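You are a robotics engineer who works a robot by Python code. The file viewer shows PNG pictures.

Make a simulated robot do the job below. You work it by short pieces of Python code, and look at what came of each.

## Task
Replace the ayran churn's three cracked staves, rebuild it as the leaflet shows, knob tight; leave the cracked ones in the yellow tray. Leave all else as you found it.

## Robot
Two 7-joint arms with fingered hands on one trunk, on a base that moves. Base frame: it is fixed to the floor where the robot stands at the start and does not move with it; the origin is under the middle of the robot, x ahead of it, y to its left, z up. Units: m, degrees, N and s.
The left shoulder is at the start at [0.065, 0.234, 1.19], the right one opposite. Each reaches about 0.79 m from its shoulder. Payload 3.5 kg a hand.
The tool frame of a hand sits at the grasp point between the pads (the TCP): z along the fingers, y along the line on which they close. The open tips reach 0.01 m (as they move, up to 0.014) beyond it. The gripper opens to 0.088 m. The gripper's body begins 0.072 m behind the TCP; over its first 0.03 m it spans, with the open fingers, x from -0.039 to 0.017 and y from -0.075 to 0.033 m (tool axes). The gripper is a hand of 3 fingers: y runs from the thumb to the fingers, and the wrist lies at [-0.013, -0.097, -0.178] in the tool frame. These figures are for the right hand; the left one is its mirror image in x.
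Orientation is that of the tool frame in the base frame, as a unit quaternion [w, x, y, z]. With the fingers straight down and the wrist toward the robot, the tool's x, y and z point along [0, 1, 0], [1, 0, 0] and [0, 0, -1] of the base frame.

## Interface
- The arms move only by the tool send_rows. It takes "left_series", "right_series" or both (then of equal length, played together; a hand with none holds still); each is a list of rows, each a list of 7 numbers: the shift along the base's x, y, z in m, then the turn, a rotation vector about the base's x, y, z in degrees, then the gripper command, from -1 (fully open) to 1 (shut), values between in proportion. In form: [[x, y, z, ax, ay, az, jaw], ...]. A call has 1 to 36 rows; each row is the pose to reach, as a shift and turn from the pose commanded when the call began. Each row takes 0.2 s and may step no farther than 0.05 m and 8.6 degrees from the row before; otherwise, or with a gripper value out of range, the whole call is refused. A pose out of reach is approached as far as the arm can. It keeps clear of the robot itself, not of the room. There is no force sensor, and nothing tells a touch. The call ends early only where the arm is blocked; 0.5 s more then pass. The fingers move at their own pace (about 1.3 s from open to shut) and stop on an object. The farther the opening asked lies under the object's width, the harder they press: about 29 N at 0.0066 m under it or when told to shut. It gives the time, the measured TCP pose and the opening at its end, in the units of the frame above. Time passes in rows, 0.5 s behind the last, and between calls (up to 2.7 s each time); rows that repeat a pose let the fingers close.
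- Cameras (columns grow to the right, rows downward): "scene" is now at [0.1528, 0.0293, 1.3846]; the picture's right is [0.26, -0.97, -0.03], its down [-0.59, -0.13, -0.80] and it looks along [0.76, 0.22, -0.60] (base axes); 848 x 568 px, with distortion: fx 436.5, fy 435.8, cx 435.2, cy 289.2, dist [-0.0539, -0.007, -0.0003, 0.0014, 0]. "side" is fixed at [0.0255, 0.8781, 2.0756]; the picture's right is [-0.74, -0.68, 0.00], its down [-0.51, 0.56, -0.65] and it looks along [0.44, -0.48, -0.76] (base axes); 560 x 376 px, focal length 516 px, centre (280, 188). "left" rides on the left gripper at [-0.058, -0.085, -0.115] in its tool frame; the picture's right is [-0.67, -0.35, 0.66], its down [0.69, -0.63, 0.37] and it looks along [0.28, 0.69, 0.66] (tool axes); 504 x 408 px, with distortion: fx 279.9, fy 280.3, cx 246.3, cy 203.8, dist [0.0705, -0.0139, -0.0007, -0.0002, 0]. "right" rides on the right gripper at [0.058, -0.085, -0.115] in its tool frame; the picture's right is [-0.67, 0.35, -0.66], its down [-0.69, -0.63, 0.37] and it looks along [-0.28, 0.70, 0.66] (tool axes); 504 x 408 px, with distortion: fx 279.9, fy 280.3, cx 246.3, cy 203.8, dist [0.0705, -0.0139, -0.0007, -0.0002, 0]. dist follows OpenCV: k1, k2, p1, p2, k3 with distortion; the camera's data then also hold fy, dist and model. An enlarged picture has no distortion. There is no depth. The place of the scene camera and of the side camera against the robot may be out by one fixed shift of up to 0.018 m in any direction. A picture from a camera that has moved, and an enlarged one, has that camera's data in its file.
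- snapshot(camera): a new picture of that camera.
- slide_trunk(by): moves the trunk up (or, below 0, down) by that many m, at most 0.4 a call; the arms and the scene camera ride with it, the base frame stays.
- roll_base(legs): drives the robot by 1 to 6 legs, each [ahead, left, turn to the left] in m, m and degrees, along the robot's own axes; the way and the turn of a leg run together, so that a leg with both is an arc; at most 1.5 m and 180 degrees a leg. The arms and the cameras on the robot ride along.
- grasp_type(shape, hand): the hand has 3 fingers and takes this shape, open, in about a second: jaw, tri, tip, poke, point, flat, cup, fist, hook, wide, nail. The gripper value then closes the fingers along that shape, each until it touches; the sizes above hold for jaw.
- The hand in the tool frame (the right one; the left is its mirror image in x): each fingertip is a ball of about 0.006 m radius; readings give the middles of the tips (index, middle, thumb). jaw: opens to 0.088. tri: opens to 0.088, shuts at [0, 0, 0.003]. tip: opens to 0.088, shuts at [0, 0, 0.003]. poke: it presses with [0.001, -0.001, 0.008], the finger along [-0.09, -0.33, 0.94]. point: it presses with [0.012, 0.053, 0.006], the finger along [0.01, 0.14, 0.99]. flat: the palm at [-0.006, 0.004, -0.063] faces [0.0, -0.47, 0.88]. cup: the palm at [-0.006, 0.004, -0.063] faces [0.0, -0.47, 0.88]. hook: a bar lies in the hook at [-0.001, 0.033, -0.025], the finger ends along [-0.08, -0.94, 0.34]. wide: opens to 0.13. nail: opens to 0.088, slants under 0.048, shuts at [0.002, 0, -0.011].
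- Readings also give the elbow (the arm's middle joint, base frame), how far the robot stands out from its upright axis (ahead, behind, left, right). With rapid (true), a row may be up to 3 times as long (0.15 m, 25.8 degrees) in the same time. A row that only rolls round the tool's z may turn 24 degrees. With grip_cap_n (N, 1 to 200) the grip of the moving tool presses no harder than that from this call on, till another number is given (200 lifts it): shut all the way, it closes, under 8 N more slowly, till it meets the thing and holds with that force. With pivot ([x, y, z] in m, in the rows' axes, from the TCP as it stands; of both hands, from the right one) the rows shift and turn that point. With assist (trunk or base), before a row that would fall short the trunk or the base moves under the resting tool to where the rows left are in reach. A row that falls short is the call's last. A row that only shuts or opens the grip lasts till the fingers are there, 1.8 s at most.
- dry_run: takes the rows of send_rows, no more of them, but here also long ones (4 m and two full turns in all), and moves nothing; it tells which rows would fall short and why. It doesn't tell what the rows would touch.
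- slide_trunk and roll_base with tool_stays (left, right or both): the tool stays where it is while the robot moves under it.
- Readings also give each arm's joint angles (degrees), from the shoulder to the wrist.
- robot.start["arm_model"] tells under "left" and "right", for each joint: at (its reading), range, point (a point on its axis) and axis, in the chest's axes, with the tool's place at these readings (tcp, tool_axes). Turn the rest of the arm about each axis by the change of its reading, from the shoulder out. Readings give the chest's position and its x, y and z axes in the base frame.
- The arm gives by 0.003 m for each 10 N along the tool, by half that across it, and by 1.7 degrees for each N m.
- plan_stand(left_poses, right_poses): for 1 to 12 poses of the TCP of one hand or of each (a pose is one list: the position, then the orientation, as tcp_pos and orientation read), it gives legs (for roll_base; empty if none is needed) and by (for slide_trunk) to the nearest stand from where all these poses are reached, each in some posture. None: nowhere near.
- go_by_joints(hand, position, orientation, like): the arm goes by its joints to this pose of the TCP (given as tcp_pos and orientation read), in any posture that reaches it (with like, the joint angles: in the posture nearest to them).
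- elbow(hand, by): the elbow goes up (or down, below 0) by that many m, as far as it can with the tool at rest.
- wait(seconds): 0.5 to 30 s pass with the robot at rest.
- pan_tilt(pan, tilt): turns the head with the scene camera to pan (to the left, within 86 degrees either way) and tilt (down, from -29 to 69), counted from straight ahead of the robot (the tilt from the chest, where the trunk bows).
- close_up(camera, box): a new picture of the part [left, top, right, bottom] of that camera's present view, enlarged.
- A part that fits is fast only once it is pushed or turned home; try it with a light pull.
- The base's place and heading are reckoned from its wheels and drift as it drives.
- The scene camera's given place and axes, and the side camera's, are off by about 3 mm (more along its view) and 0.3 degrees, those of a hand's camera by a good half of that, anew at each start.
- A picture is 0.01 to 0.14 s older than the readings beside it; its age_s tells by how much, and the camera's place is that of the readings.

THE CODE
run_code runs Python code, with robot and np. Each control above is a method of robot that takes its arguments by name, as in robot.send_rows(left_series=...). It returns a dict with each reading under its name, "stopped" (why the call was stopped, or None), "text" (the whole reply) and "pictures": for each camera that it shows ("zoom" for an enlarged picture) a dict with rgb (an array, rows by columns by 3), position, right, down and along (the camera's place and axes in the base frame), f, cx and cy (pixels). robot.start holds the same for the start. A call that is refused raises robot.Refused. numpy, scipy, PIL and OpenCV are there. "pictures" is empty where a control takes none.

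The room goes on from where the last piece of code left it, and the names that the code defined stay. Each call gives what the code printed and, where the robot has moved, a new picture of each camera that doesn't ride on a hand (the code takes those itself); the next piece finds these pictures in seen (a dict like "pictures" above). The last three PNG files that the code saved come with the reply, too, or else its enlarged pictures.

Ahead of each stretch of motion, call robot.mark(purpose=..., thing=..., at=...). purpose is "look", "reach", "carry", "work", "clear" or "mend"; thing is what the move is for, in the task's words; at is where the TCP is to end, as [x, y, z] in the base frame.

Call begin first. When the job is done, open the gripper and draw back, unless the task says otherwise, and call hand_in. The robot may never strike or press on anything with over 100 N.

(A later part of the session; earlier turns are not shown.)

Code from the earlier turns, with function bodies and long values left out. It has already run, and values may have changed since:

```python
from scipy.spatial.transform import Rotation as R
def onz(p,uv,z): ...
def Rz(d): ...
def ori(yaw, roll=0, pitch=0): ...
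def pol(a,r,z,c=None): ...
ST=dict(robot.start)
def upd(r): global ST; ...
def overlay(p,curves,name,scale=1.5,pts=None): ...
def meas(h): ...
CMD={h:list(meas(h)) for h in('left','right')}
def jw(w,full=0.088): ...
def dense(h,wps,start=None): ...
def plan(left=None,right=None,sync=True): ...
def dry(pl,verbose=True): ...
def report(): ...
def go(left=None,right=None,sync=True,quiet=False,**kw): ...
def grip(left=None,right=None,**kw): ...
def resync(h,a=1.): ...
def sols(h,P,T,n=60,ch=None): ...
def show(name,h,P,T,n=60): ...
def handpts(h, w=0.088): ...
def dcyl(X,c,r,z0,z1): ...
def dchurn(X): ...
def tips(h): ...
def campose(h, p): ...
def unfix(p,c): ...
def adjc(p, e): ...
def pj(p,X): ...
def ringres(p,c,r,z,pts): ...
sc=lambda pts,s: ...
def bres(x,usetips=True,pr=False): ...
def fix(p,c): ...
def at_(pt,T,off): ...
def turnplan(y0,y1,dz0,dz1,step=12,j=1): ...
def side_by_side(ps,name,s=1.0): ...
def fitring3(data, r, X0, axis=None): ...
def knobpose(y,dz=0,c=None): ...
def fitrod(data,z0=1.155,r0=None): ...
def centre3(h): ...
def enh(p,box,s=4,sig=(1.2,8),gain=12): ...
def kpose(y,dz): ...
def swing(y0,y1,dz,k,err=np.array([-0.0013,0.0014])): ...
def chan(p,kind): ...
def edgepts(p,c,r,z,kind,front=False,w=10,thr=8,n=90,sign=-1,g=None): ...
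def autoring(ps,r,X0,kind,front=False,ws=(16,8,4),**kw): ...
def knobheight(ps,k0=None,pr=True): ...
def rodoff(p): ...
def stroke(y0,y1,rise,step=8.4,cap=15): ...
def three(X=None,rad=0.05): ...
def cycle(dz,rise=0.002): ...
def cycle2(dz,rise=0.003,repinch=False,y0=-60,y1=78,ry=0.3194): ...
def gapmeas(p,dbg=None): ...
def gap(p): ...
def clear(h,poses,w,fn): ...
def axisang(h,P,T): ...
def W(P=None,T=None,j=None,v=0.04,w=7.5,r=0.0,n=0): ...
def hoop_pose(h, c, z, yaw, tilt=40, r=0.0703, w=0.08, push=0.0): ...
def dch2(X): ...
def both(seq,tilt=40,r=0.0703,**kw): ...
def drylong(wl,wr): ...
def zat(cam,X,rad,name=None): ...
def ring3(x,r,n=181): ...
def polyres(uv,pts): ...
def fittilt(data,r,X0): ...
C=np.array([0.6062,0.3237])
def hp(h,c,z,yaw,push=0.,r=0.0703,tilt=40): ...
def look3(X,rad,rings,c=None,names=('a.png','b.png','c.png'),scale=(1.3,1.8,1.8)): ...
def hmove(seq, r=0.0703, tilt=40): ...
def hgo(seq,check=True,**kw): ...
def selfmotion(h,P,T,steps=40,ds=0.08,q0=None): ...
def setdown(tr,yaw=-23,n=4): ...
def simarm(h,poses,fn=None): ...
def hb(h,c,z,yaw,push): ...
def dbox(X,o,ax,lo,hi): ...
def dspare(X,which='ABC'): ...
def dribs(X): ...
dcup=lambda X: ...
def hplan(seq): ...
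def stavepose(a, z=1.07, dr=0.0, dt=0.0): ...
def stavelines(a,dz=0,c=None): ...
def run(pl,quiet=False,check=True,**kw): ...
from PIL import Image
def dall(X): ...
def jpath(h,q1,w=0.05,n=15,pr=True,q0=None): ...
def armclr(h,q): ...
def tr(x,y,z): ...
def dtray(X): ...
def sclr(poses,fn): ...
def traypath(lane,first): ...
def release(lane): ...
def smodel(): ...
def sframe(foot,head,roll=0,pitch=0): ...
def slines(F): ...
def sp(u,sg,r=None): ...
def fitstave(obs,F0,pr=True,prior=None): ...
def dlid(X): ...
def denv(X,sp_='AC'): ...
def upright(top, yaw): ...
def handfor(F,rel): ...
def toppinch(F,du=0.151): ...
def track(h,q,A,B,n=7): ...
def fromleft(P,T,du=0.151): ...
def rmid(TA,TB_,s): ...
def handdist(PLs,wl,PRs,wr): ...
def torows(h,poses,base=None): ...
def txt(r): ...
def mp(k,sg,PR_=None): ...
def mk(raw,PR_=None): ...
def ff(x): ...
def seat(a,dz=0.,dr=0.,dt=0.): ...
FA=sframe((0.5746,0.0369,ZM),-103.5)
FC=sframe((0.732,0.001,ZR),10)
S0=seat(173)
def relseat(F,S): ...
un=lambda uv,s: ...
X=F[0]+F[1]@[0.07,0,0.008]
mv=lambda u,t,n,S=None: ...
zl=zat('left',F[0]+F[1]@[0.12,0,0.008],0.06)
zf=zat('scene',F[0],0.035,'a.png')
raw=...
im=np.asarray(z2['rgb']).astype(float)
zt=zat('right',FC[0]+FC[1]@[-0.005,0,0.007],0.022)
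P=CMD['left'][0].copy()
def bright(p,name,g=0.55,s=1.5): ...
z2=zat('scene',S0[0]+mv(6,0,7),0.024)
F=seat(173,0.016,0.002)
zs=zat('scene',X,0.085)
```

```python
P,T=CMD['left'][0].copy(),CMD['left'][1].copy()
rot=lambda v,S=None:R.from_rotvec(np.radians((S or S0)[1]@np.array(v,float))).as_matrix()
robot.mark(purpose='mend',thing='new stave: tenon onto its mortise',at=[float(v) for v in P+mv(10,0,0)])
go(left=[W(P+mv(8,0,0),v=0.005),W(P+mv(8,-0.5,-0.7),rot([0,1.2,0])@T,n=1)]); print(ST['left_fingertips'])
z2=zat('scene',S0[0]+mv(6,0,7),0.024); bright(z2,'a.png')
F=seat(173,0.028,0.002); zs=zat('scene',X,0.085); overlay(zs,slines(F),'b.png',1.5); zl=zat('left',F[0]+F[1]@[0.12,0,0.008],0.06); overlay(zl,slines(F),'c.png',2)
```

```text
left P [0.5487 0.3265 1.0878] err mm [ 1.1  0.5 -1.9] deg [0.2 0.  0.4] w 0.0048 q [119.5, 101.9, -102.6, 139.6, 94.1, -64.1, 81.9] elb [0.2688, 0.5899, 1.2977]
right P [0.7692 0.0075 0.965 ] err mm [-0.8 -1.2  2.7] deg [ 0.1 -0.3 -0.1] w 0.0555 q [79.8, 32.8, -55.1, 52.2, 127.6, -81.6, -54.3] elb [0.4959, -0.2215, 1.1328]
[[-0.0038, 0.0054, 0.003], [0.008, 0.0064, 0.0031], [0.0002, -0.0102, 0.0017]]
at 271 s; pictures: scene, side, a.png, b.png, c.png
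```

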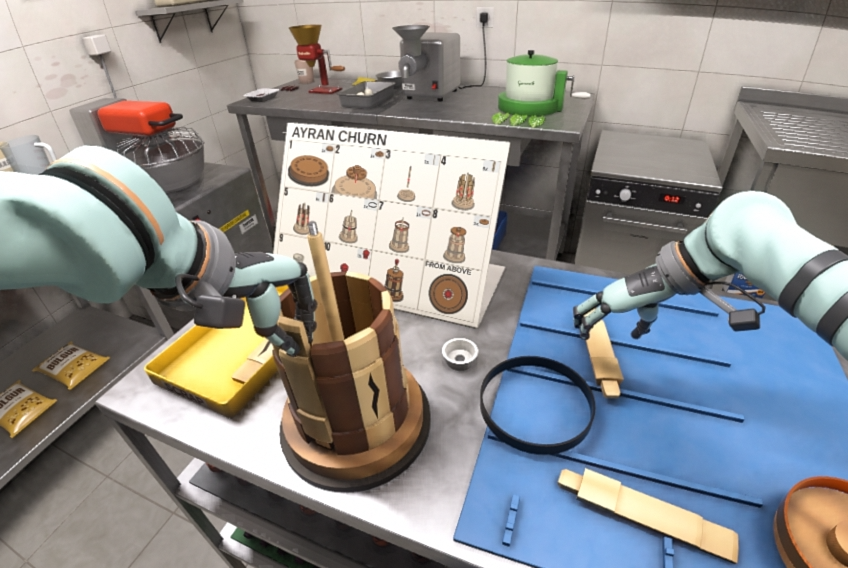

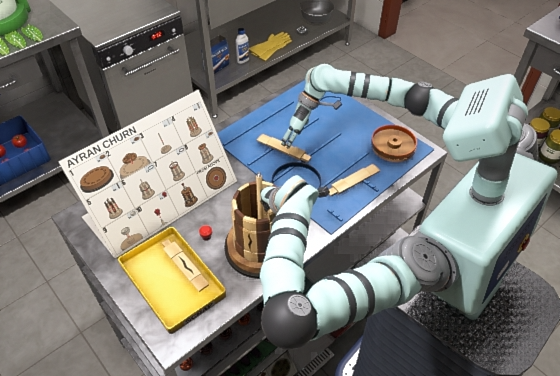

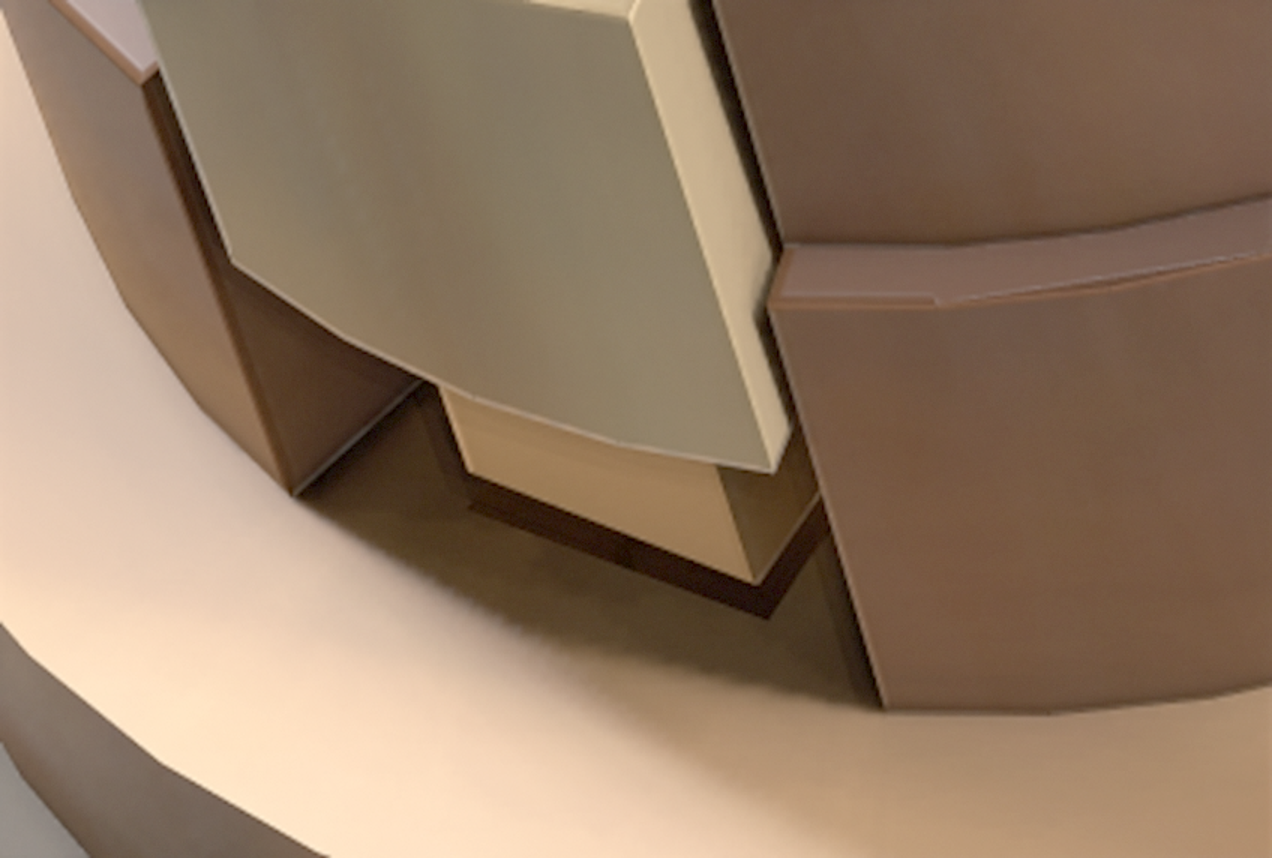

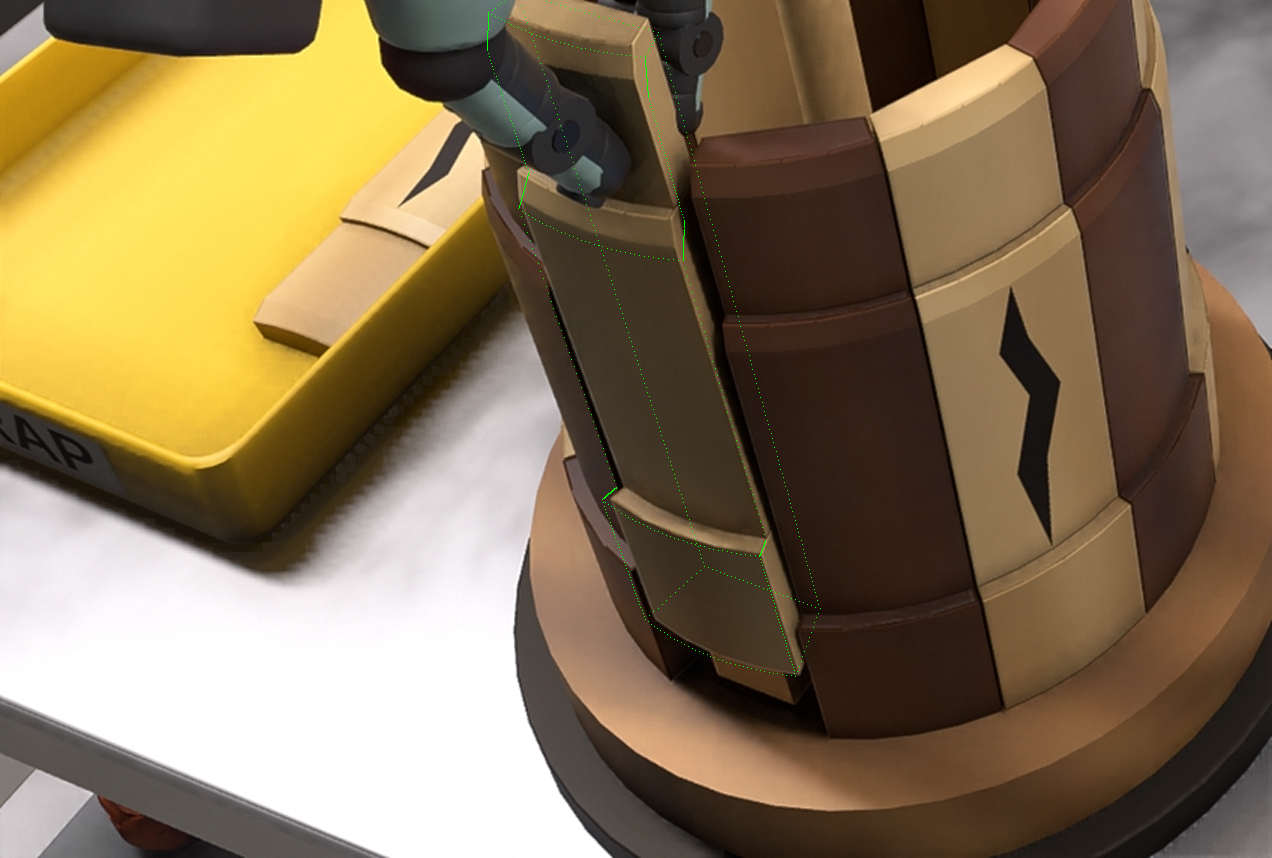

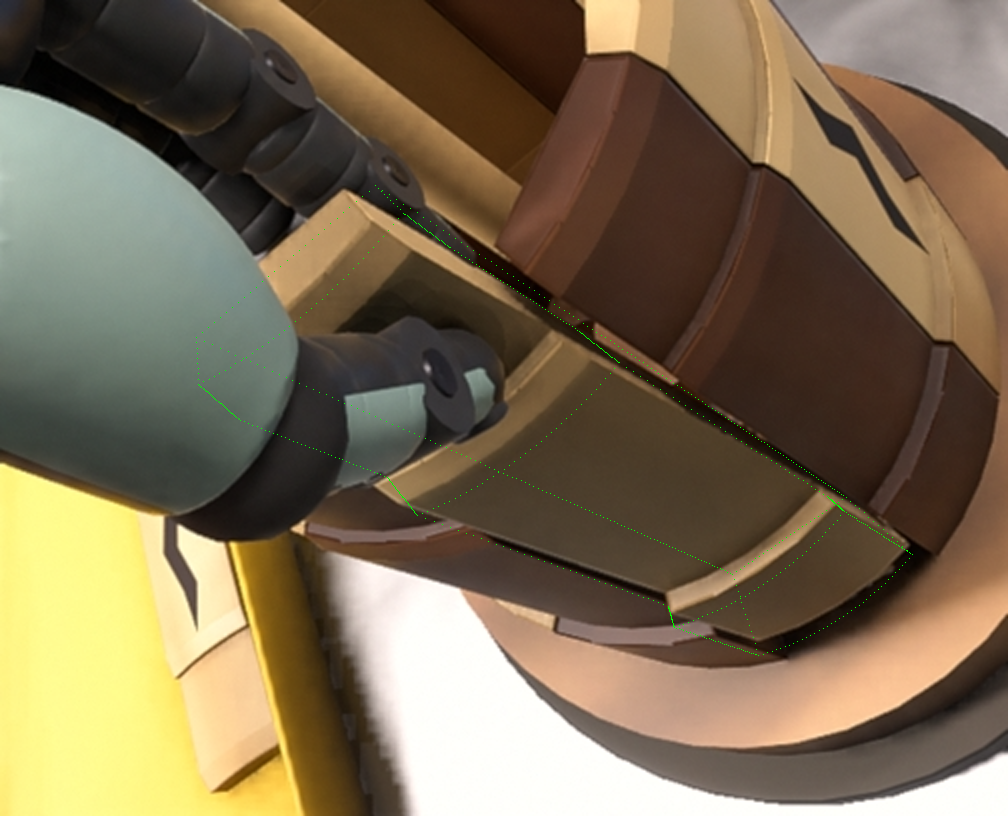

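```python
raw=[(zs,1.5,[('in',-1,648,17),('top',-1,632,44),('ch',-1,634,82),('st',-1,672,209),('ce',-1,673,248),('ce',1,519,195),('st',1,522,165),('lo',-1,760,551),('lo',1,608,496),('ft',-1,798,674),('ft',1,655,618)]),
     (zl,2,[('in',-1,346,188),('top',-1,372,220),('ch',-1,410,250),('st',-1,550,329),('ce',1,397,511),('lo',1,673,612),('lo',-1,827,497),('ft',1,758,641),('ft',-1,904,547)])]
for o in(raw[:1],raw[1:]):
    Fa=fitstave(mk(o),F,pr=True); print('   u,t,n',relseat(Fa,S0), 'top',np.round(S0[1].T@(Fa[0]+Fa[1]@[.165,0,0]-S0[0])*1000,1),'tip',np.round(S0[1].T@(Fa[0]+Fa[1]@[-.022,0,0]-S0[0])*1000,1))
for h in(0.0075,0.0085): print(h,[np.round(S0[1].T@(onz(z2,un(uv,1.5),.919+h)-S0[0])*1000,1) for uv in((757,584),(470,470))])
print([np.round(S0[1].T@(onz(z2,un(uv,1.5),.919)-S0[0])*1000,1) for uv in((767,618),(467,509))])
# bias of the model: the seated cracked stave at 233 in the same picture
S2=seat(233); Fb=fitstave(mk([(zs,1.5,[('in',1,870,117),('top',1,881,139),('in',-1,1008,45),('top',-1,1033,58),('st',1,913,290),('st',-1,1068,205),('lo',1,984,602),('lo',-1,1131,507),('ft',1,1005,711),('ft',-1,1146,615)])]),S2); print(relseat(Fb,S2),np.round(S2[1].T@(Fb[0]+Fb[1]@[.165,0,0]-S2[0])*1000,1))
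```

```text
foot [0.5453 0.3281 0.9501] yaw,pitch,roll [ 52.3 -88.5 -60.6] res [-0.5  1.   0.1 -0.1  0.3  0.1  0.3 -0.3  0.  -0.2 -0.8  0.2  0.2 -0.9 -0.   0.2  0.6  0.1 -0.1 -0.1 -0.1 -0. ]
   u,t,n (array([31.1, -3.1,  5.5]), array([-1.3,  0.7,  1.3])) top [196.    0.6   3.3] tip [ 9.1 -3.6  5.8]
foot [0.5486 0.3301 0.9471] yaw,pitch,roll [ 58.4 -88.4 -65.2] res [ 0.   0.7 -0.4 -0.3  0.5 -0.1 -0.2 -0.1  0.1 -0.3 -0.5  0.2  0.6  0.8  0.1  0.1 -0.2 -0.9]
   u,t,n (array([28.1, -0.7,  2.5]), array([0.1, 0.7, 1.5])) top [193.    3.6   0.5] tip [ 6.1 -1.3  2.7]
0.0075 [array([  7.5, -11.9,  13.7]), array([ 7.5,  7.8, 13.4])]
0.0085 [array([  8.5, -12.4,  14.1]), array([ 8.5,  7.3, 13.9])]
[array([ 0. , -9.8, 11.7]), array([ 0. , 10.7, 12. ])]
foot [0.568  0.2751 0.9267] yaw,pitch,roll [-171.9  -89.5 -134.4] res [ 0.1  0.6 -0.5  0.1  1.   0.1  0.3 -0.1 -0.1 -0.2 -0.4 -0.6 -0.2 -0.1 -0.2 -0.3  0.4  0.1 -0.   0.3]
(array([7.7, 1.2, 6.3]), array([ 0.7, -0.4,  0.4])) [172.7   2.2   7.4]
at 271 s; pictures: none, as the robot has not moved
```

```python
P,T=CMD['left'][0].copy(),CMD['left'][1].copy(); T2=rot([0,-0.5,-1.4])@T
robot.mark(purpose='carry',thing='new stave into its mortise',at=[float(v) for v in P+mv(-28,0,0)])
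go(left=[W(P+mv(0,-1.4,-0.5),T2,n=2),W(P+mv(-12,-1.4,-0.5),v=0.003)]); print(ST['left_fingertips'])
z2=zat('scene',S0[0]+mv(6,0,7),0.024); bright(z2,'a.png')
F=seat(173,0.017,0.002); zs=zat('scene',X,0.085); overlay(zs,slines(F),'b.png',1.5)
```

```text
left P [0.5485 0.3269 1.0772] err mm [ 0.6  2.3 -0.5] deg [0.3 0.2 0.3] w 0.0047 q [117.9, 100.8, -103.0, 140.6, 90.2, -64.4, 84.5] elb [0.2723, 0.5915, 1.302]
right P [0.7693 0.0077 0.9648] err mm [-0.7 -1.   2.5] deg [ 0.1 -0.3 -0.1] w 0.0555 q [79.8, 32.8, -55.1, 52.1, 127.6, -81.6, -54.4] elb [0.4959, -0.2215, 1.1328]
[[-0.0038, 0.0054, 0.003], [0.008, 0.0064, 0.0031], [0.0002, -0.0102, 0.0017]]
at 273 s; pictures: scene, side, a.png, b.png
```

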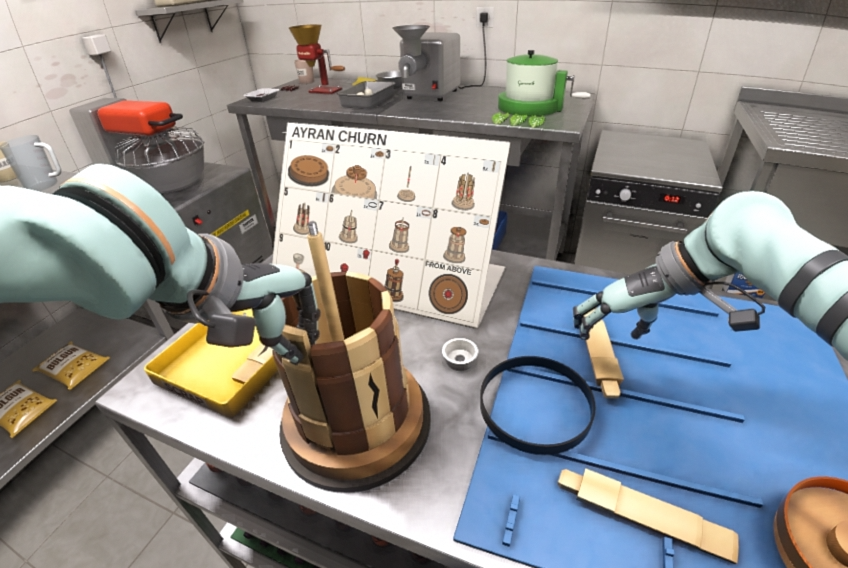

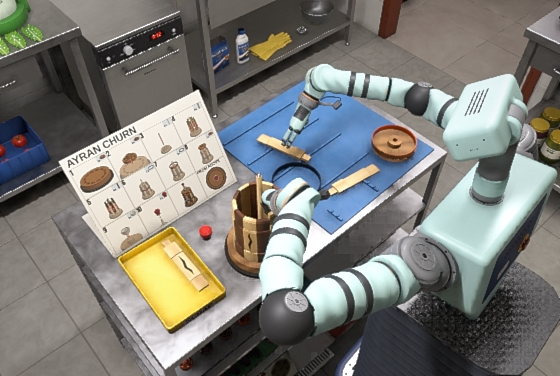

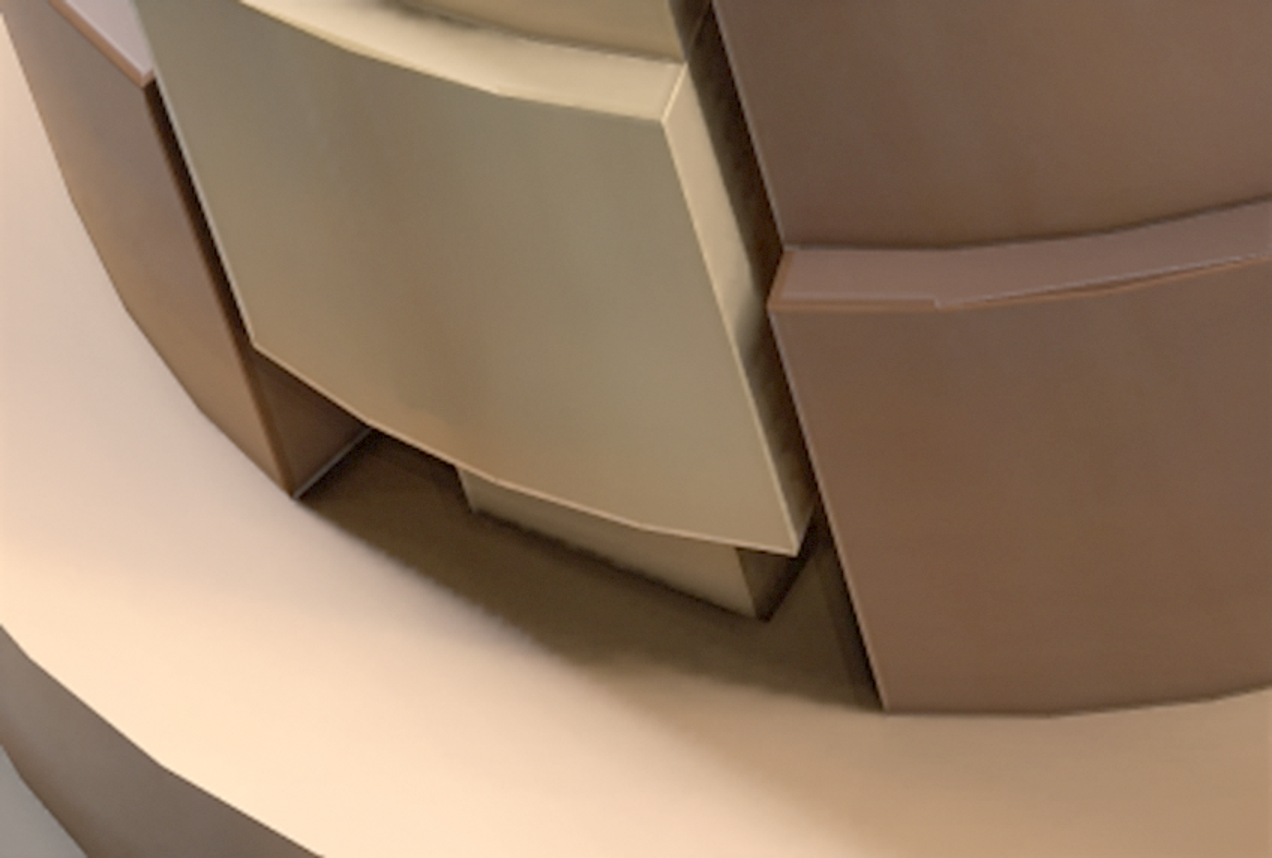

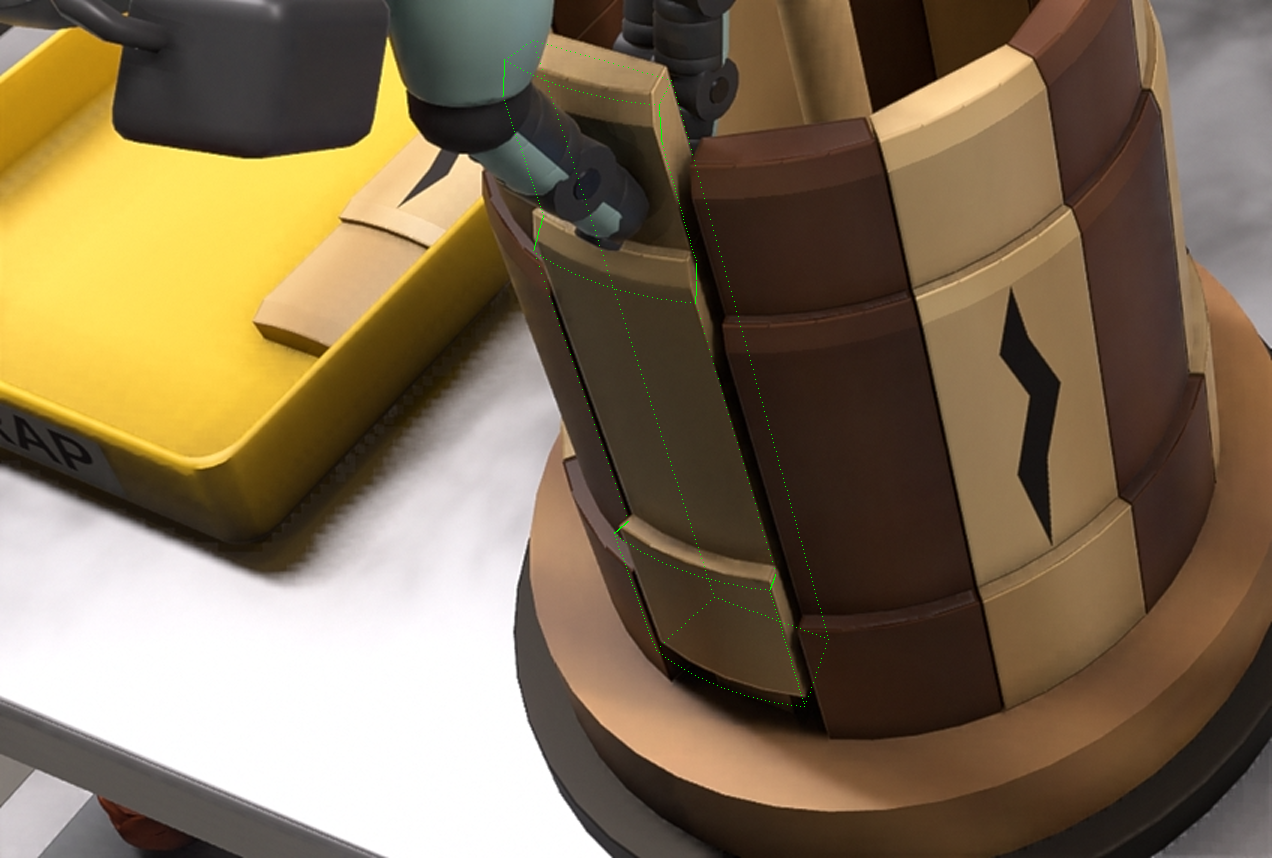

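```python
P=CMD['left'][0].copy()
robot.mark(purpose='work',thing='new stave: press home',at=[float(v) for v in P+mv(-19,0,0)])
go(left=[W(P+mv(-15,-0.3,0),v=0.005),W(P+mv(-22,-0.3,0),v=0.0035)],grip_cap_n=22); print(ST['left_fingertips'])
z2=zat('scene',S0[0]+mv(6,0,7),0.024); bright(z2,'a.png')
zs=zat('scene',X,0.085,None); bright(zs,'b.png',0.8); zl=zat('left',S0[0]+S0[1]@[0.12,0,0.008],0.06); bright(zl,'c.png',0.8,2)
```

```text
left P [0.5491 0.3259 1.0596] err mm [1.2 1.6 3.9] deg [ 0.2 -0.1  0.3] w 0.002 q [114.7, 99.8, -103.8, 141.4, 84.5, -62.3, 87.1] elb [0.279, 0.5858, 1.2949]
right P [0.7691 0.0081 0.9647] err mm [-0.9 -0.6  2.4] deg [-0.  -0.3 -0.1] w 0.0555 q [79.7, 32.6, -55.1, 51.9, 127.7, -81.6, -54.5] elb [0.4956, -0.2195, 1.1326]
[[-0.0066, 0.0046, 0.0028], [0.0083, 0.0052, 0.0038], [-0.0022, -0.0113, 0.0017]]
at 274 s; pictures: scene, side, a.png, b.png, c.png
```

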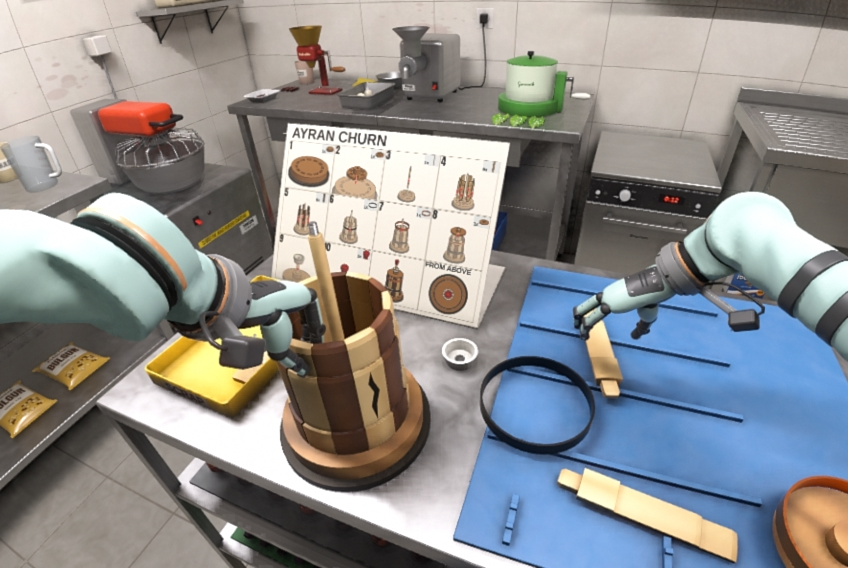

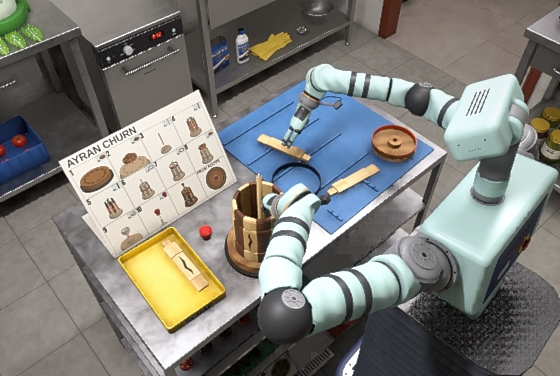

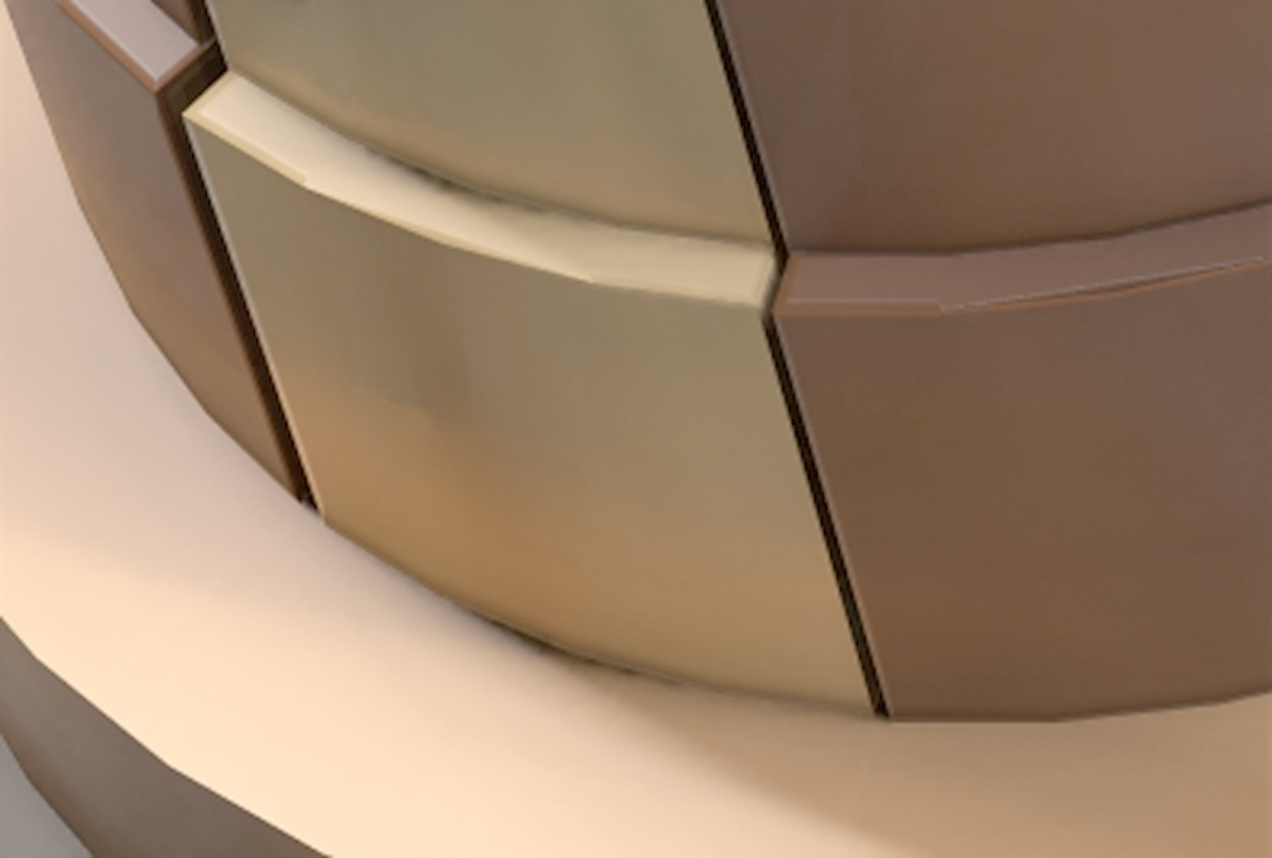

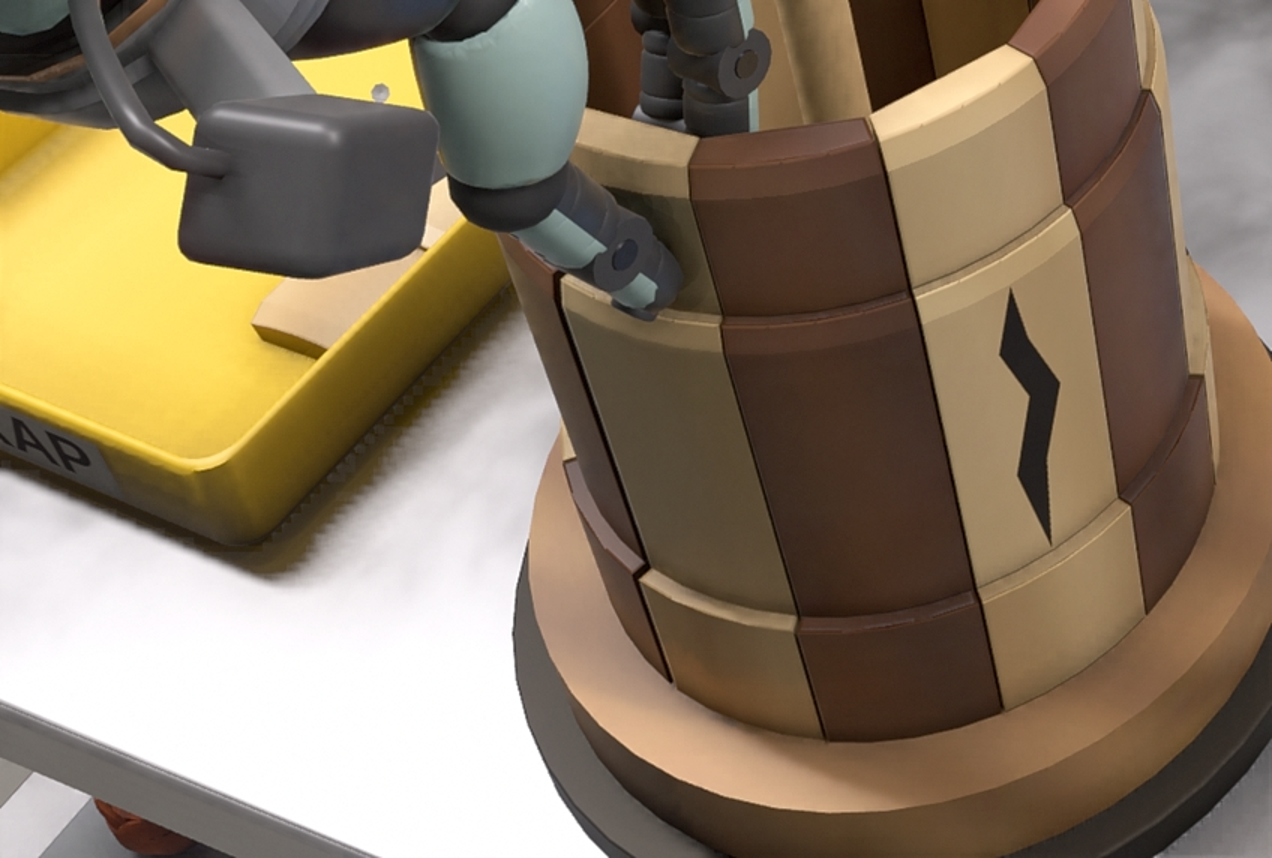

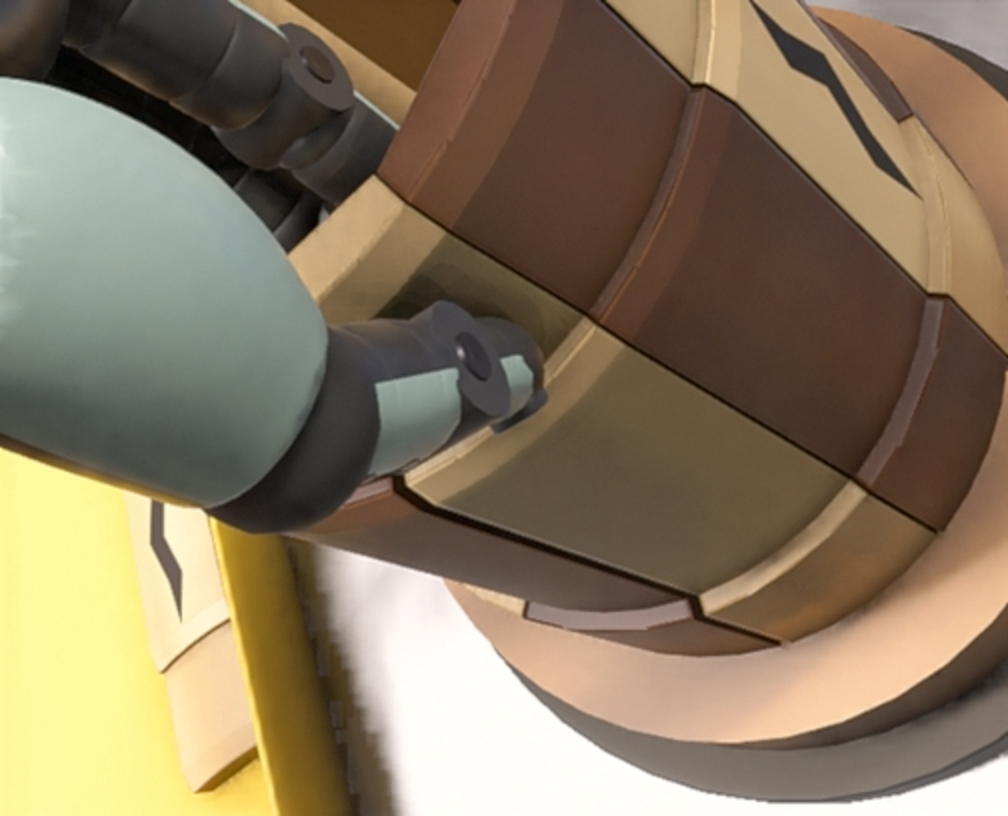

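```python
P=CMD['left'][0].copy()
robot.mark(purpose='work',thing='new stave: light pull to check it',at=[float(v) for v in P+mv(10,0,0)])
go(left=[W(P+mv(4,0,0),n=2),W(P+mv(11,0,0),v=0.0035)],grip_cap_n=3); print(ST['left_fingertips'])
z2=zat('scene',S0[0]+mv(6,0,7),0.024); bright(z2,'a.png')
zl=zat('left',S0[0]+S0[1]@[0.12,0,0.008],0.06); bright(zl,'c.png',0.8,2)
```

```text
left P [0.5477 0.3266 1.0667] err mm [-0.2  2.3  0. ] deg [0.3 0.2 0.3] w 0.004 q [115.7, 100.2, -103.0, 141.2, 87.1, -63.4, 86.2] elb [0.2763, 0.5895, 1.2965]
right P [0.7708 0.0092 0.9654] err mm [0.8 0.5 3.1] deg [ 0.1 -0.3 -0.1] w 0.0555 q [79.8, 32.8, -55.1, 52.1, 127.6, -81.6, -54.4] elb [0.4959, -0.2212, 1.133]
[[-0.0053, 0.0061, 0.0045], [0.0099, 0.0063, 0.0043], [-0.0007, -0.0115, 0.0017]]
at 276 s; pictures: scene, side, a.png, c.png
```

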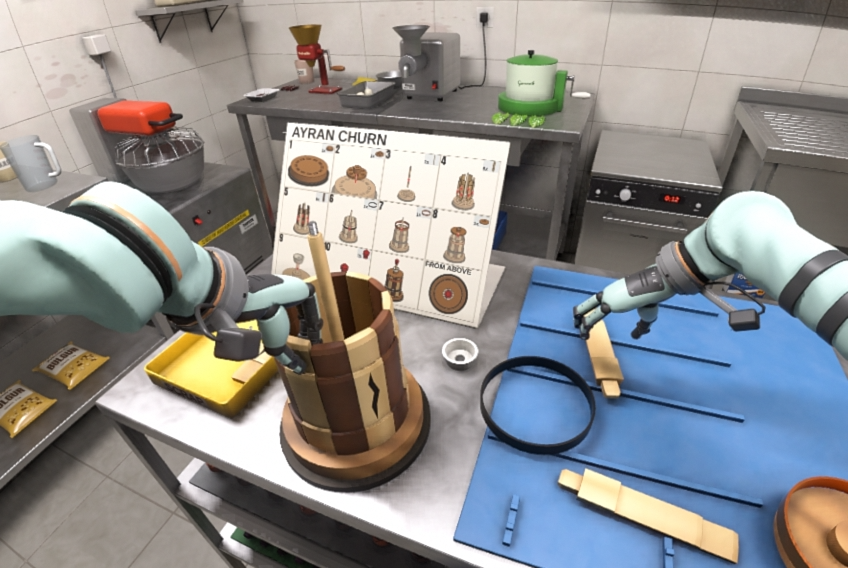

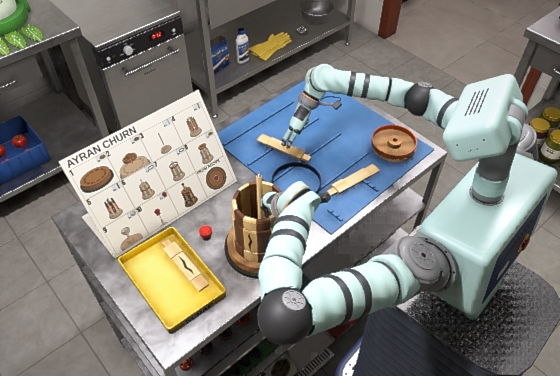

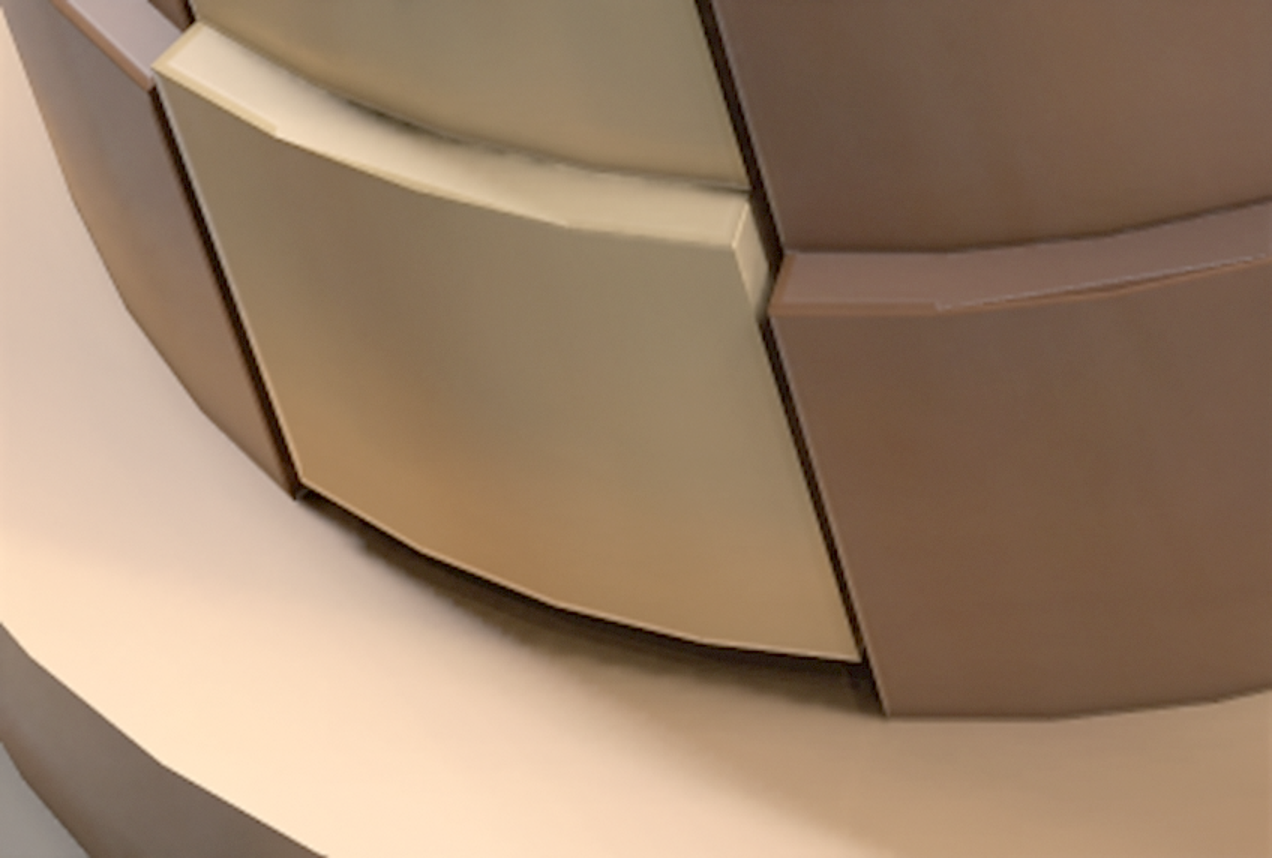

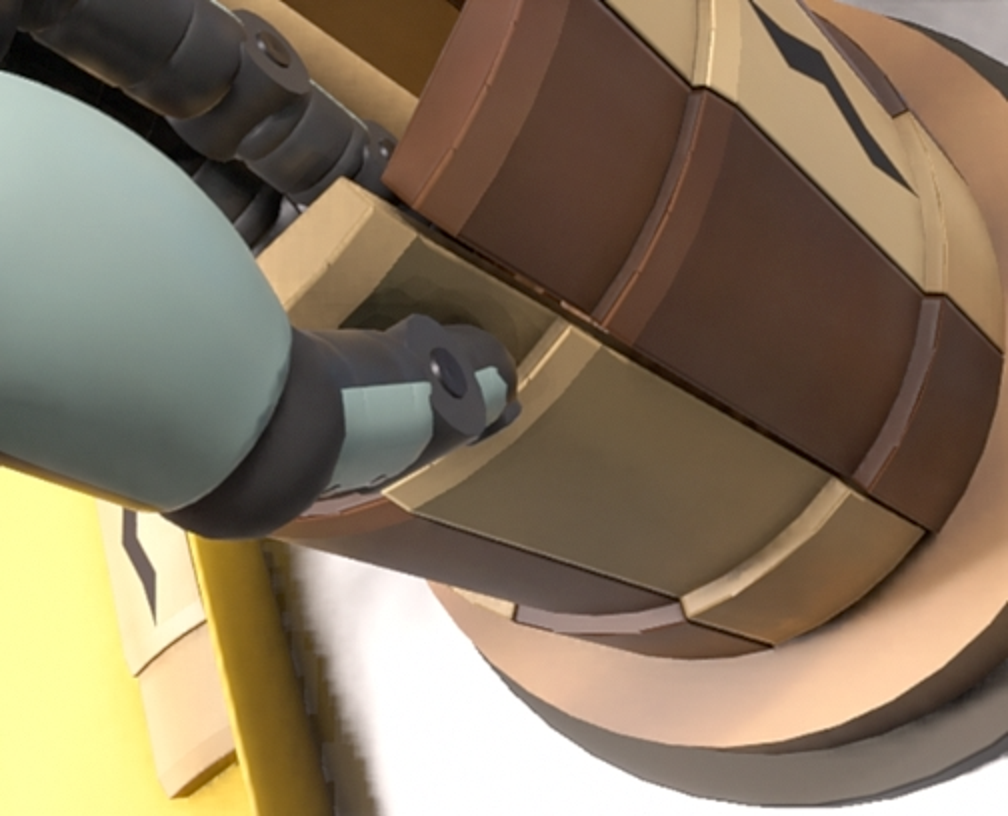

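```python
P=CMD['left'][0].copy()
robot.mark(purpose='work',thing='new stave: press home',at=[float(v) for v in P+mv(-7,0,0)])
go(left=[W(P+mv(-7,0,0),v=0.0035),W(P+mv(-13,0,0),v=0.003)],grip_cap_n=22)
z2=zat('scene',S0[0]+mv(6,0,7),0.024); bright(z2,'a.png')
P=CMD['left'][0].copy(); T=CMD['left'][1]; P3,T3=stavepose(113)
wl=[W(P+mv(5,0,0),None,jw(0.02),n=1),W(None,None,jw(0.03),n=2),W(P+mv(50,0,0),v=0.02,r=0.008),W(pol(143,0.0607,1.112),ori(-37),r=0.02,w=8.4),W(P3+[0,0,0.028],T3,w=8.4)]
pl=plan(left=wl); print(len(pl['left']),simarm('left',pl['left']),[clear('left',[x],0.03,dch2) for x in pl['left']])
robot.mark(purpose='reach',thing='cracked stave',at=[float(v) for v in P3])
run(pl)
S1=seat(113); zl=zat('left',pol(113,0.062,1.07),0.05); overlay(zl,stavelines(113),'c.png',2,tips('left'))
zs=zat('scene',np.r_[C,1.02],0.13); overlay(zs,[],'b.png',1.3,tips('left'))
```

```text
left P [0.5478 0.3242 1.0601] err mm [-0.1 -0.1  6.4] deg [ 0.2 -0.1  0.3] w 0.0029 q [114.2, 99.6, -103.3, 141.3, 84.3, -62.4, 87.3] elb [0.2815, 0.5882, 1.2954]
right P [0.7692 0.0079 0.9653] err mm [-0.8 -0.8  3. ] deg [ 0.1 -0.3 -0.2] w 0.0555 q [79.7, 32.6, -55.1, 51.8, 127.7, -81.7, -54.6] elb [0.4988, -0.2206, 1.1313]
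13 (0.117, array([ 111.,   98., -101.,  107.,  154.,  -68.,  -29.])) [-0.034, -0.034, -0.034, -0.018, 0.001, 0.012, 0.013, 0.013, 0.013, 0.013, 0.014, 0.011, 0.008]
left P [0.5832 0.3818 1.1001] err mm [ 1.6  2.6 -0.9] deg [ 0.2 -0.2  0.2] w 0.0286 q [112.3, 98.4, -101.3, 108.0, 153.2, -67.5, -28.5] elb [0.2872, 0.5859, 1.2943]
right P [0.7695 0.0087 0.9656] err mm [-0.5 -0.   3.3] deg [ 0.1 -0.3 -0.2] w 0.0555 q [79.7, 32.8, -55.1, 52.2, 127.6, -81.6, -54.4] elb [0.4966, -0.2183, 1.1302]
at 281 s; pictures: scene, side, a.png, c.png, b.png
```

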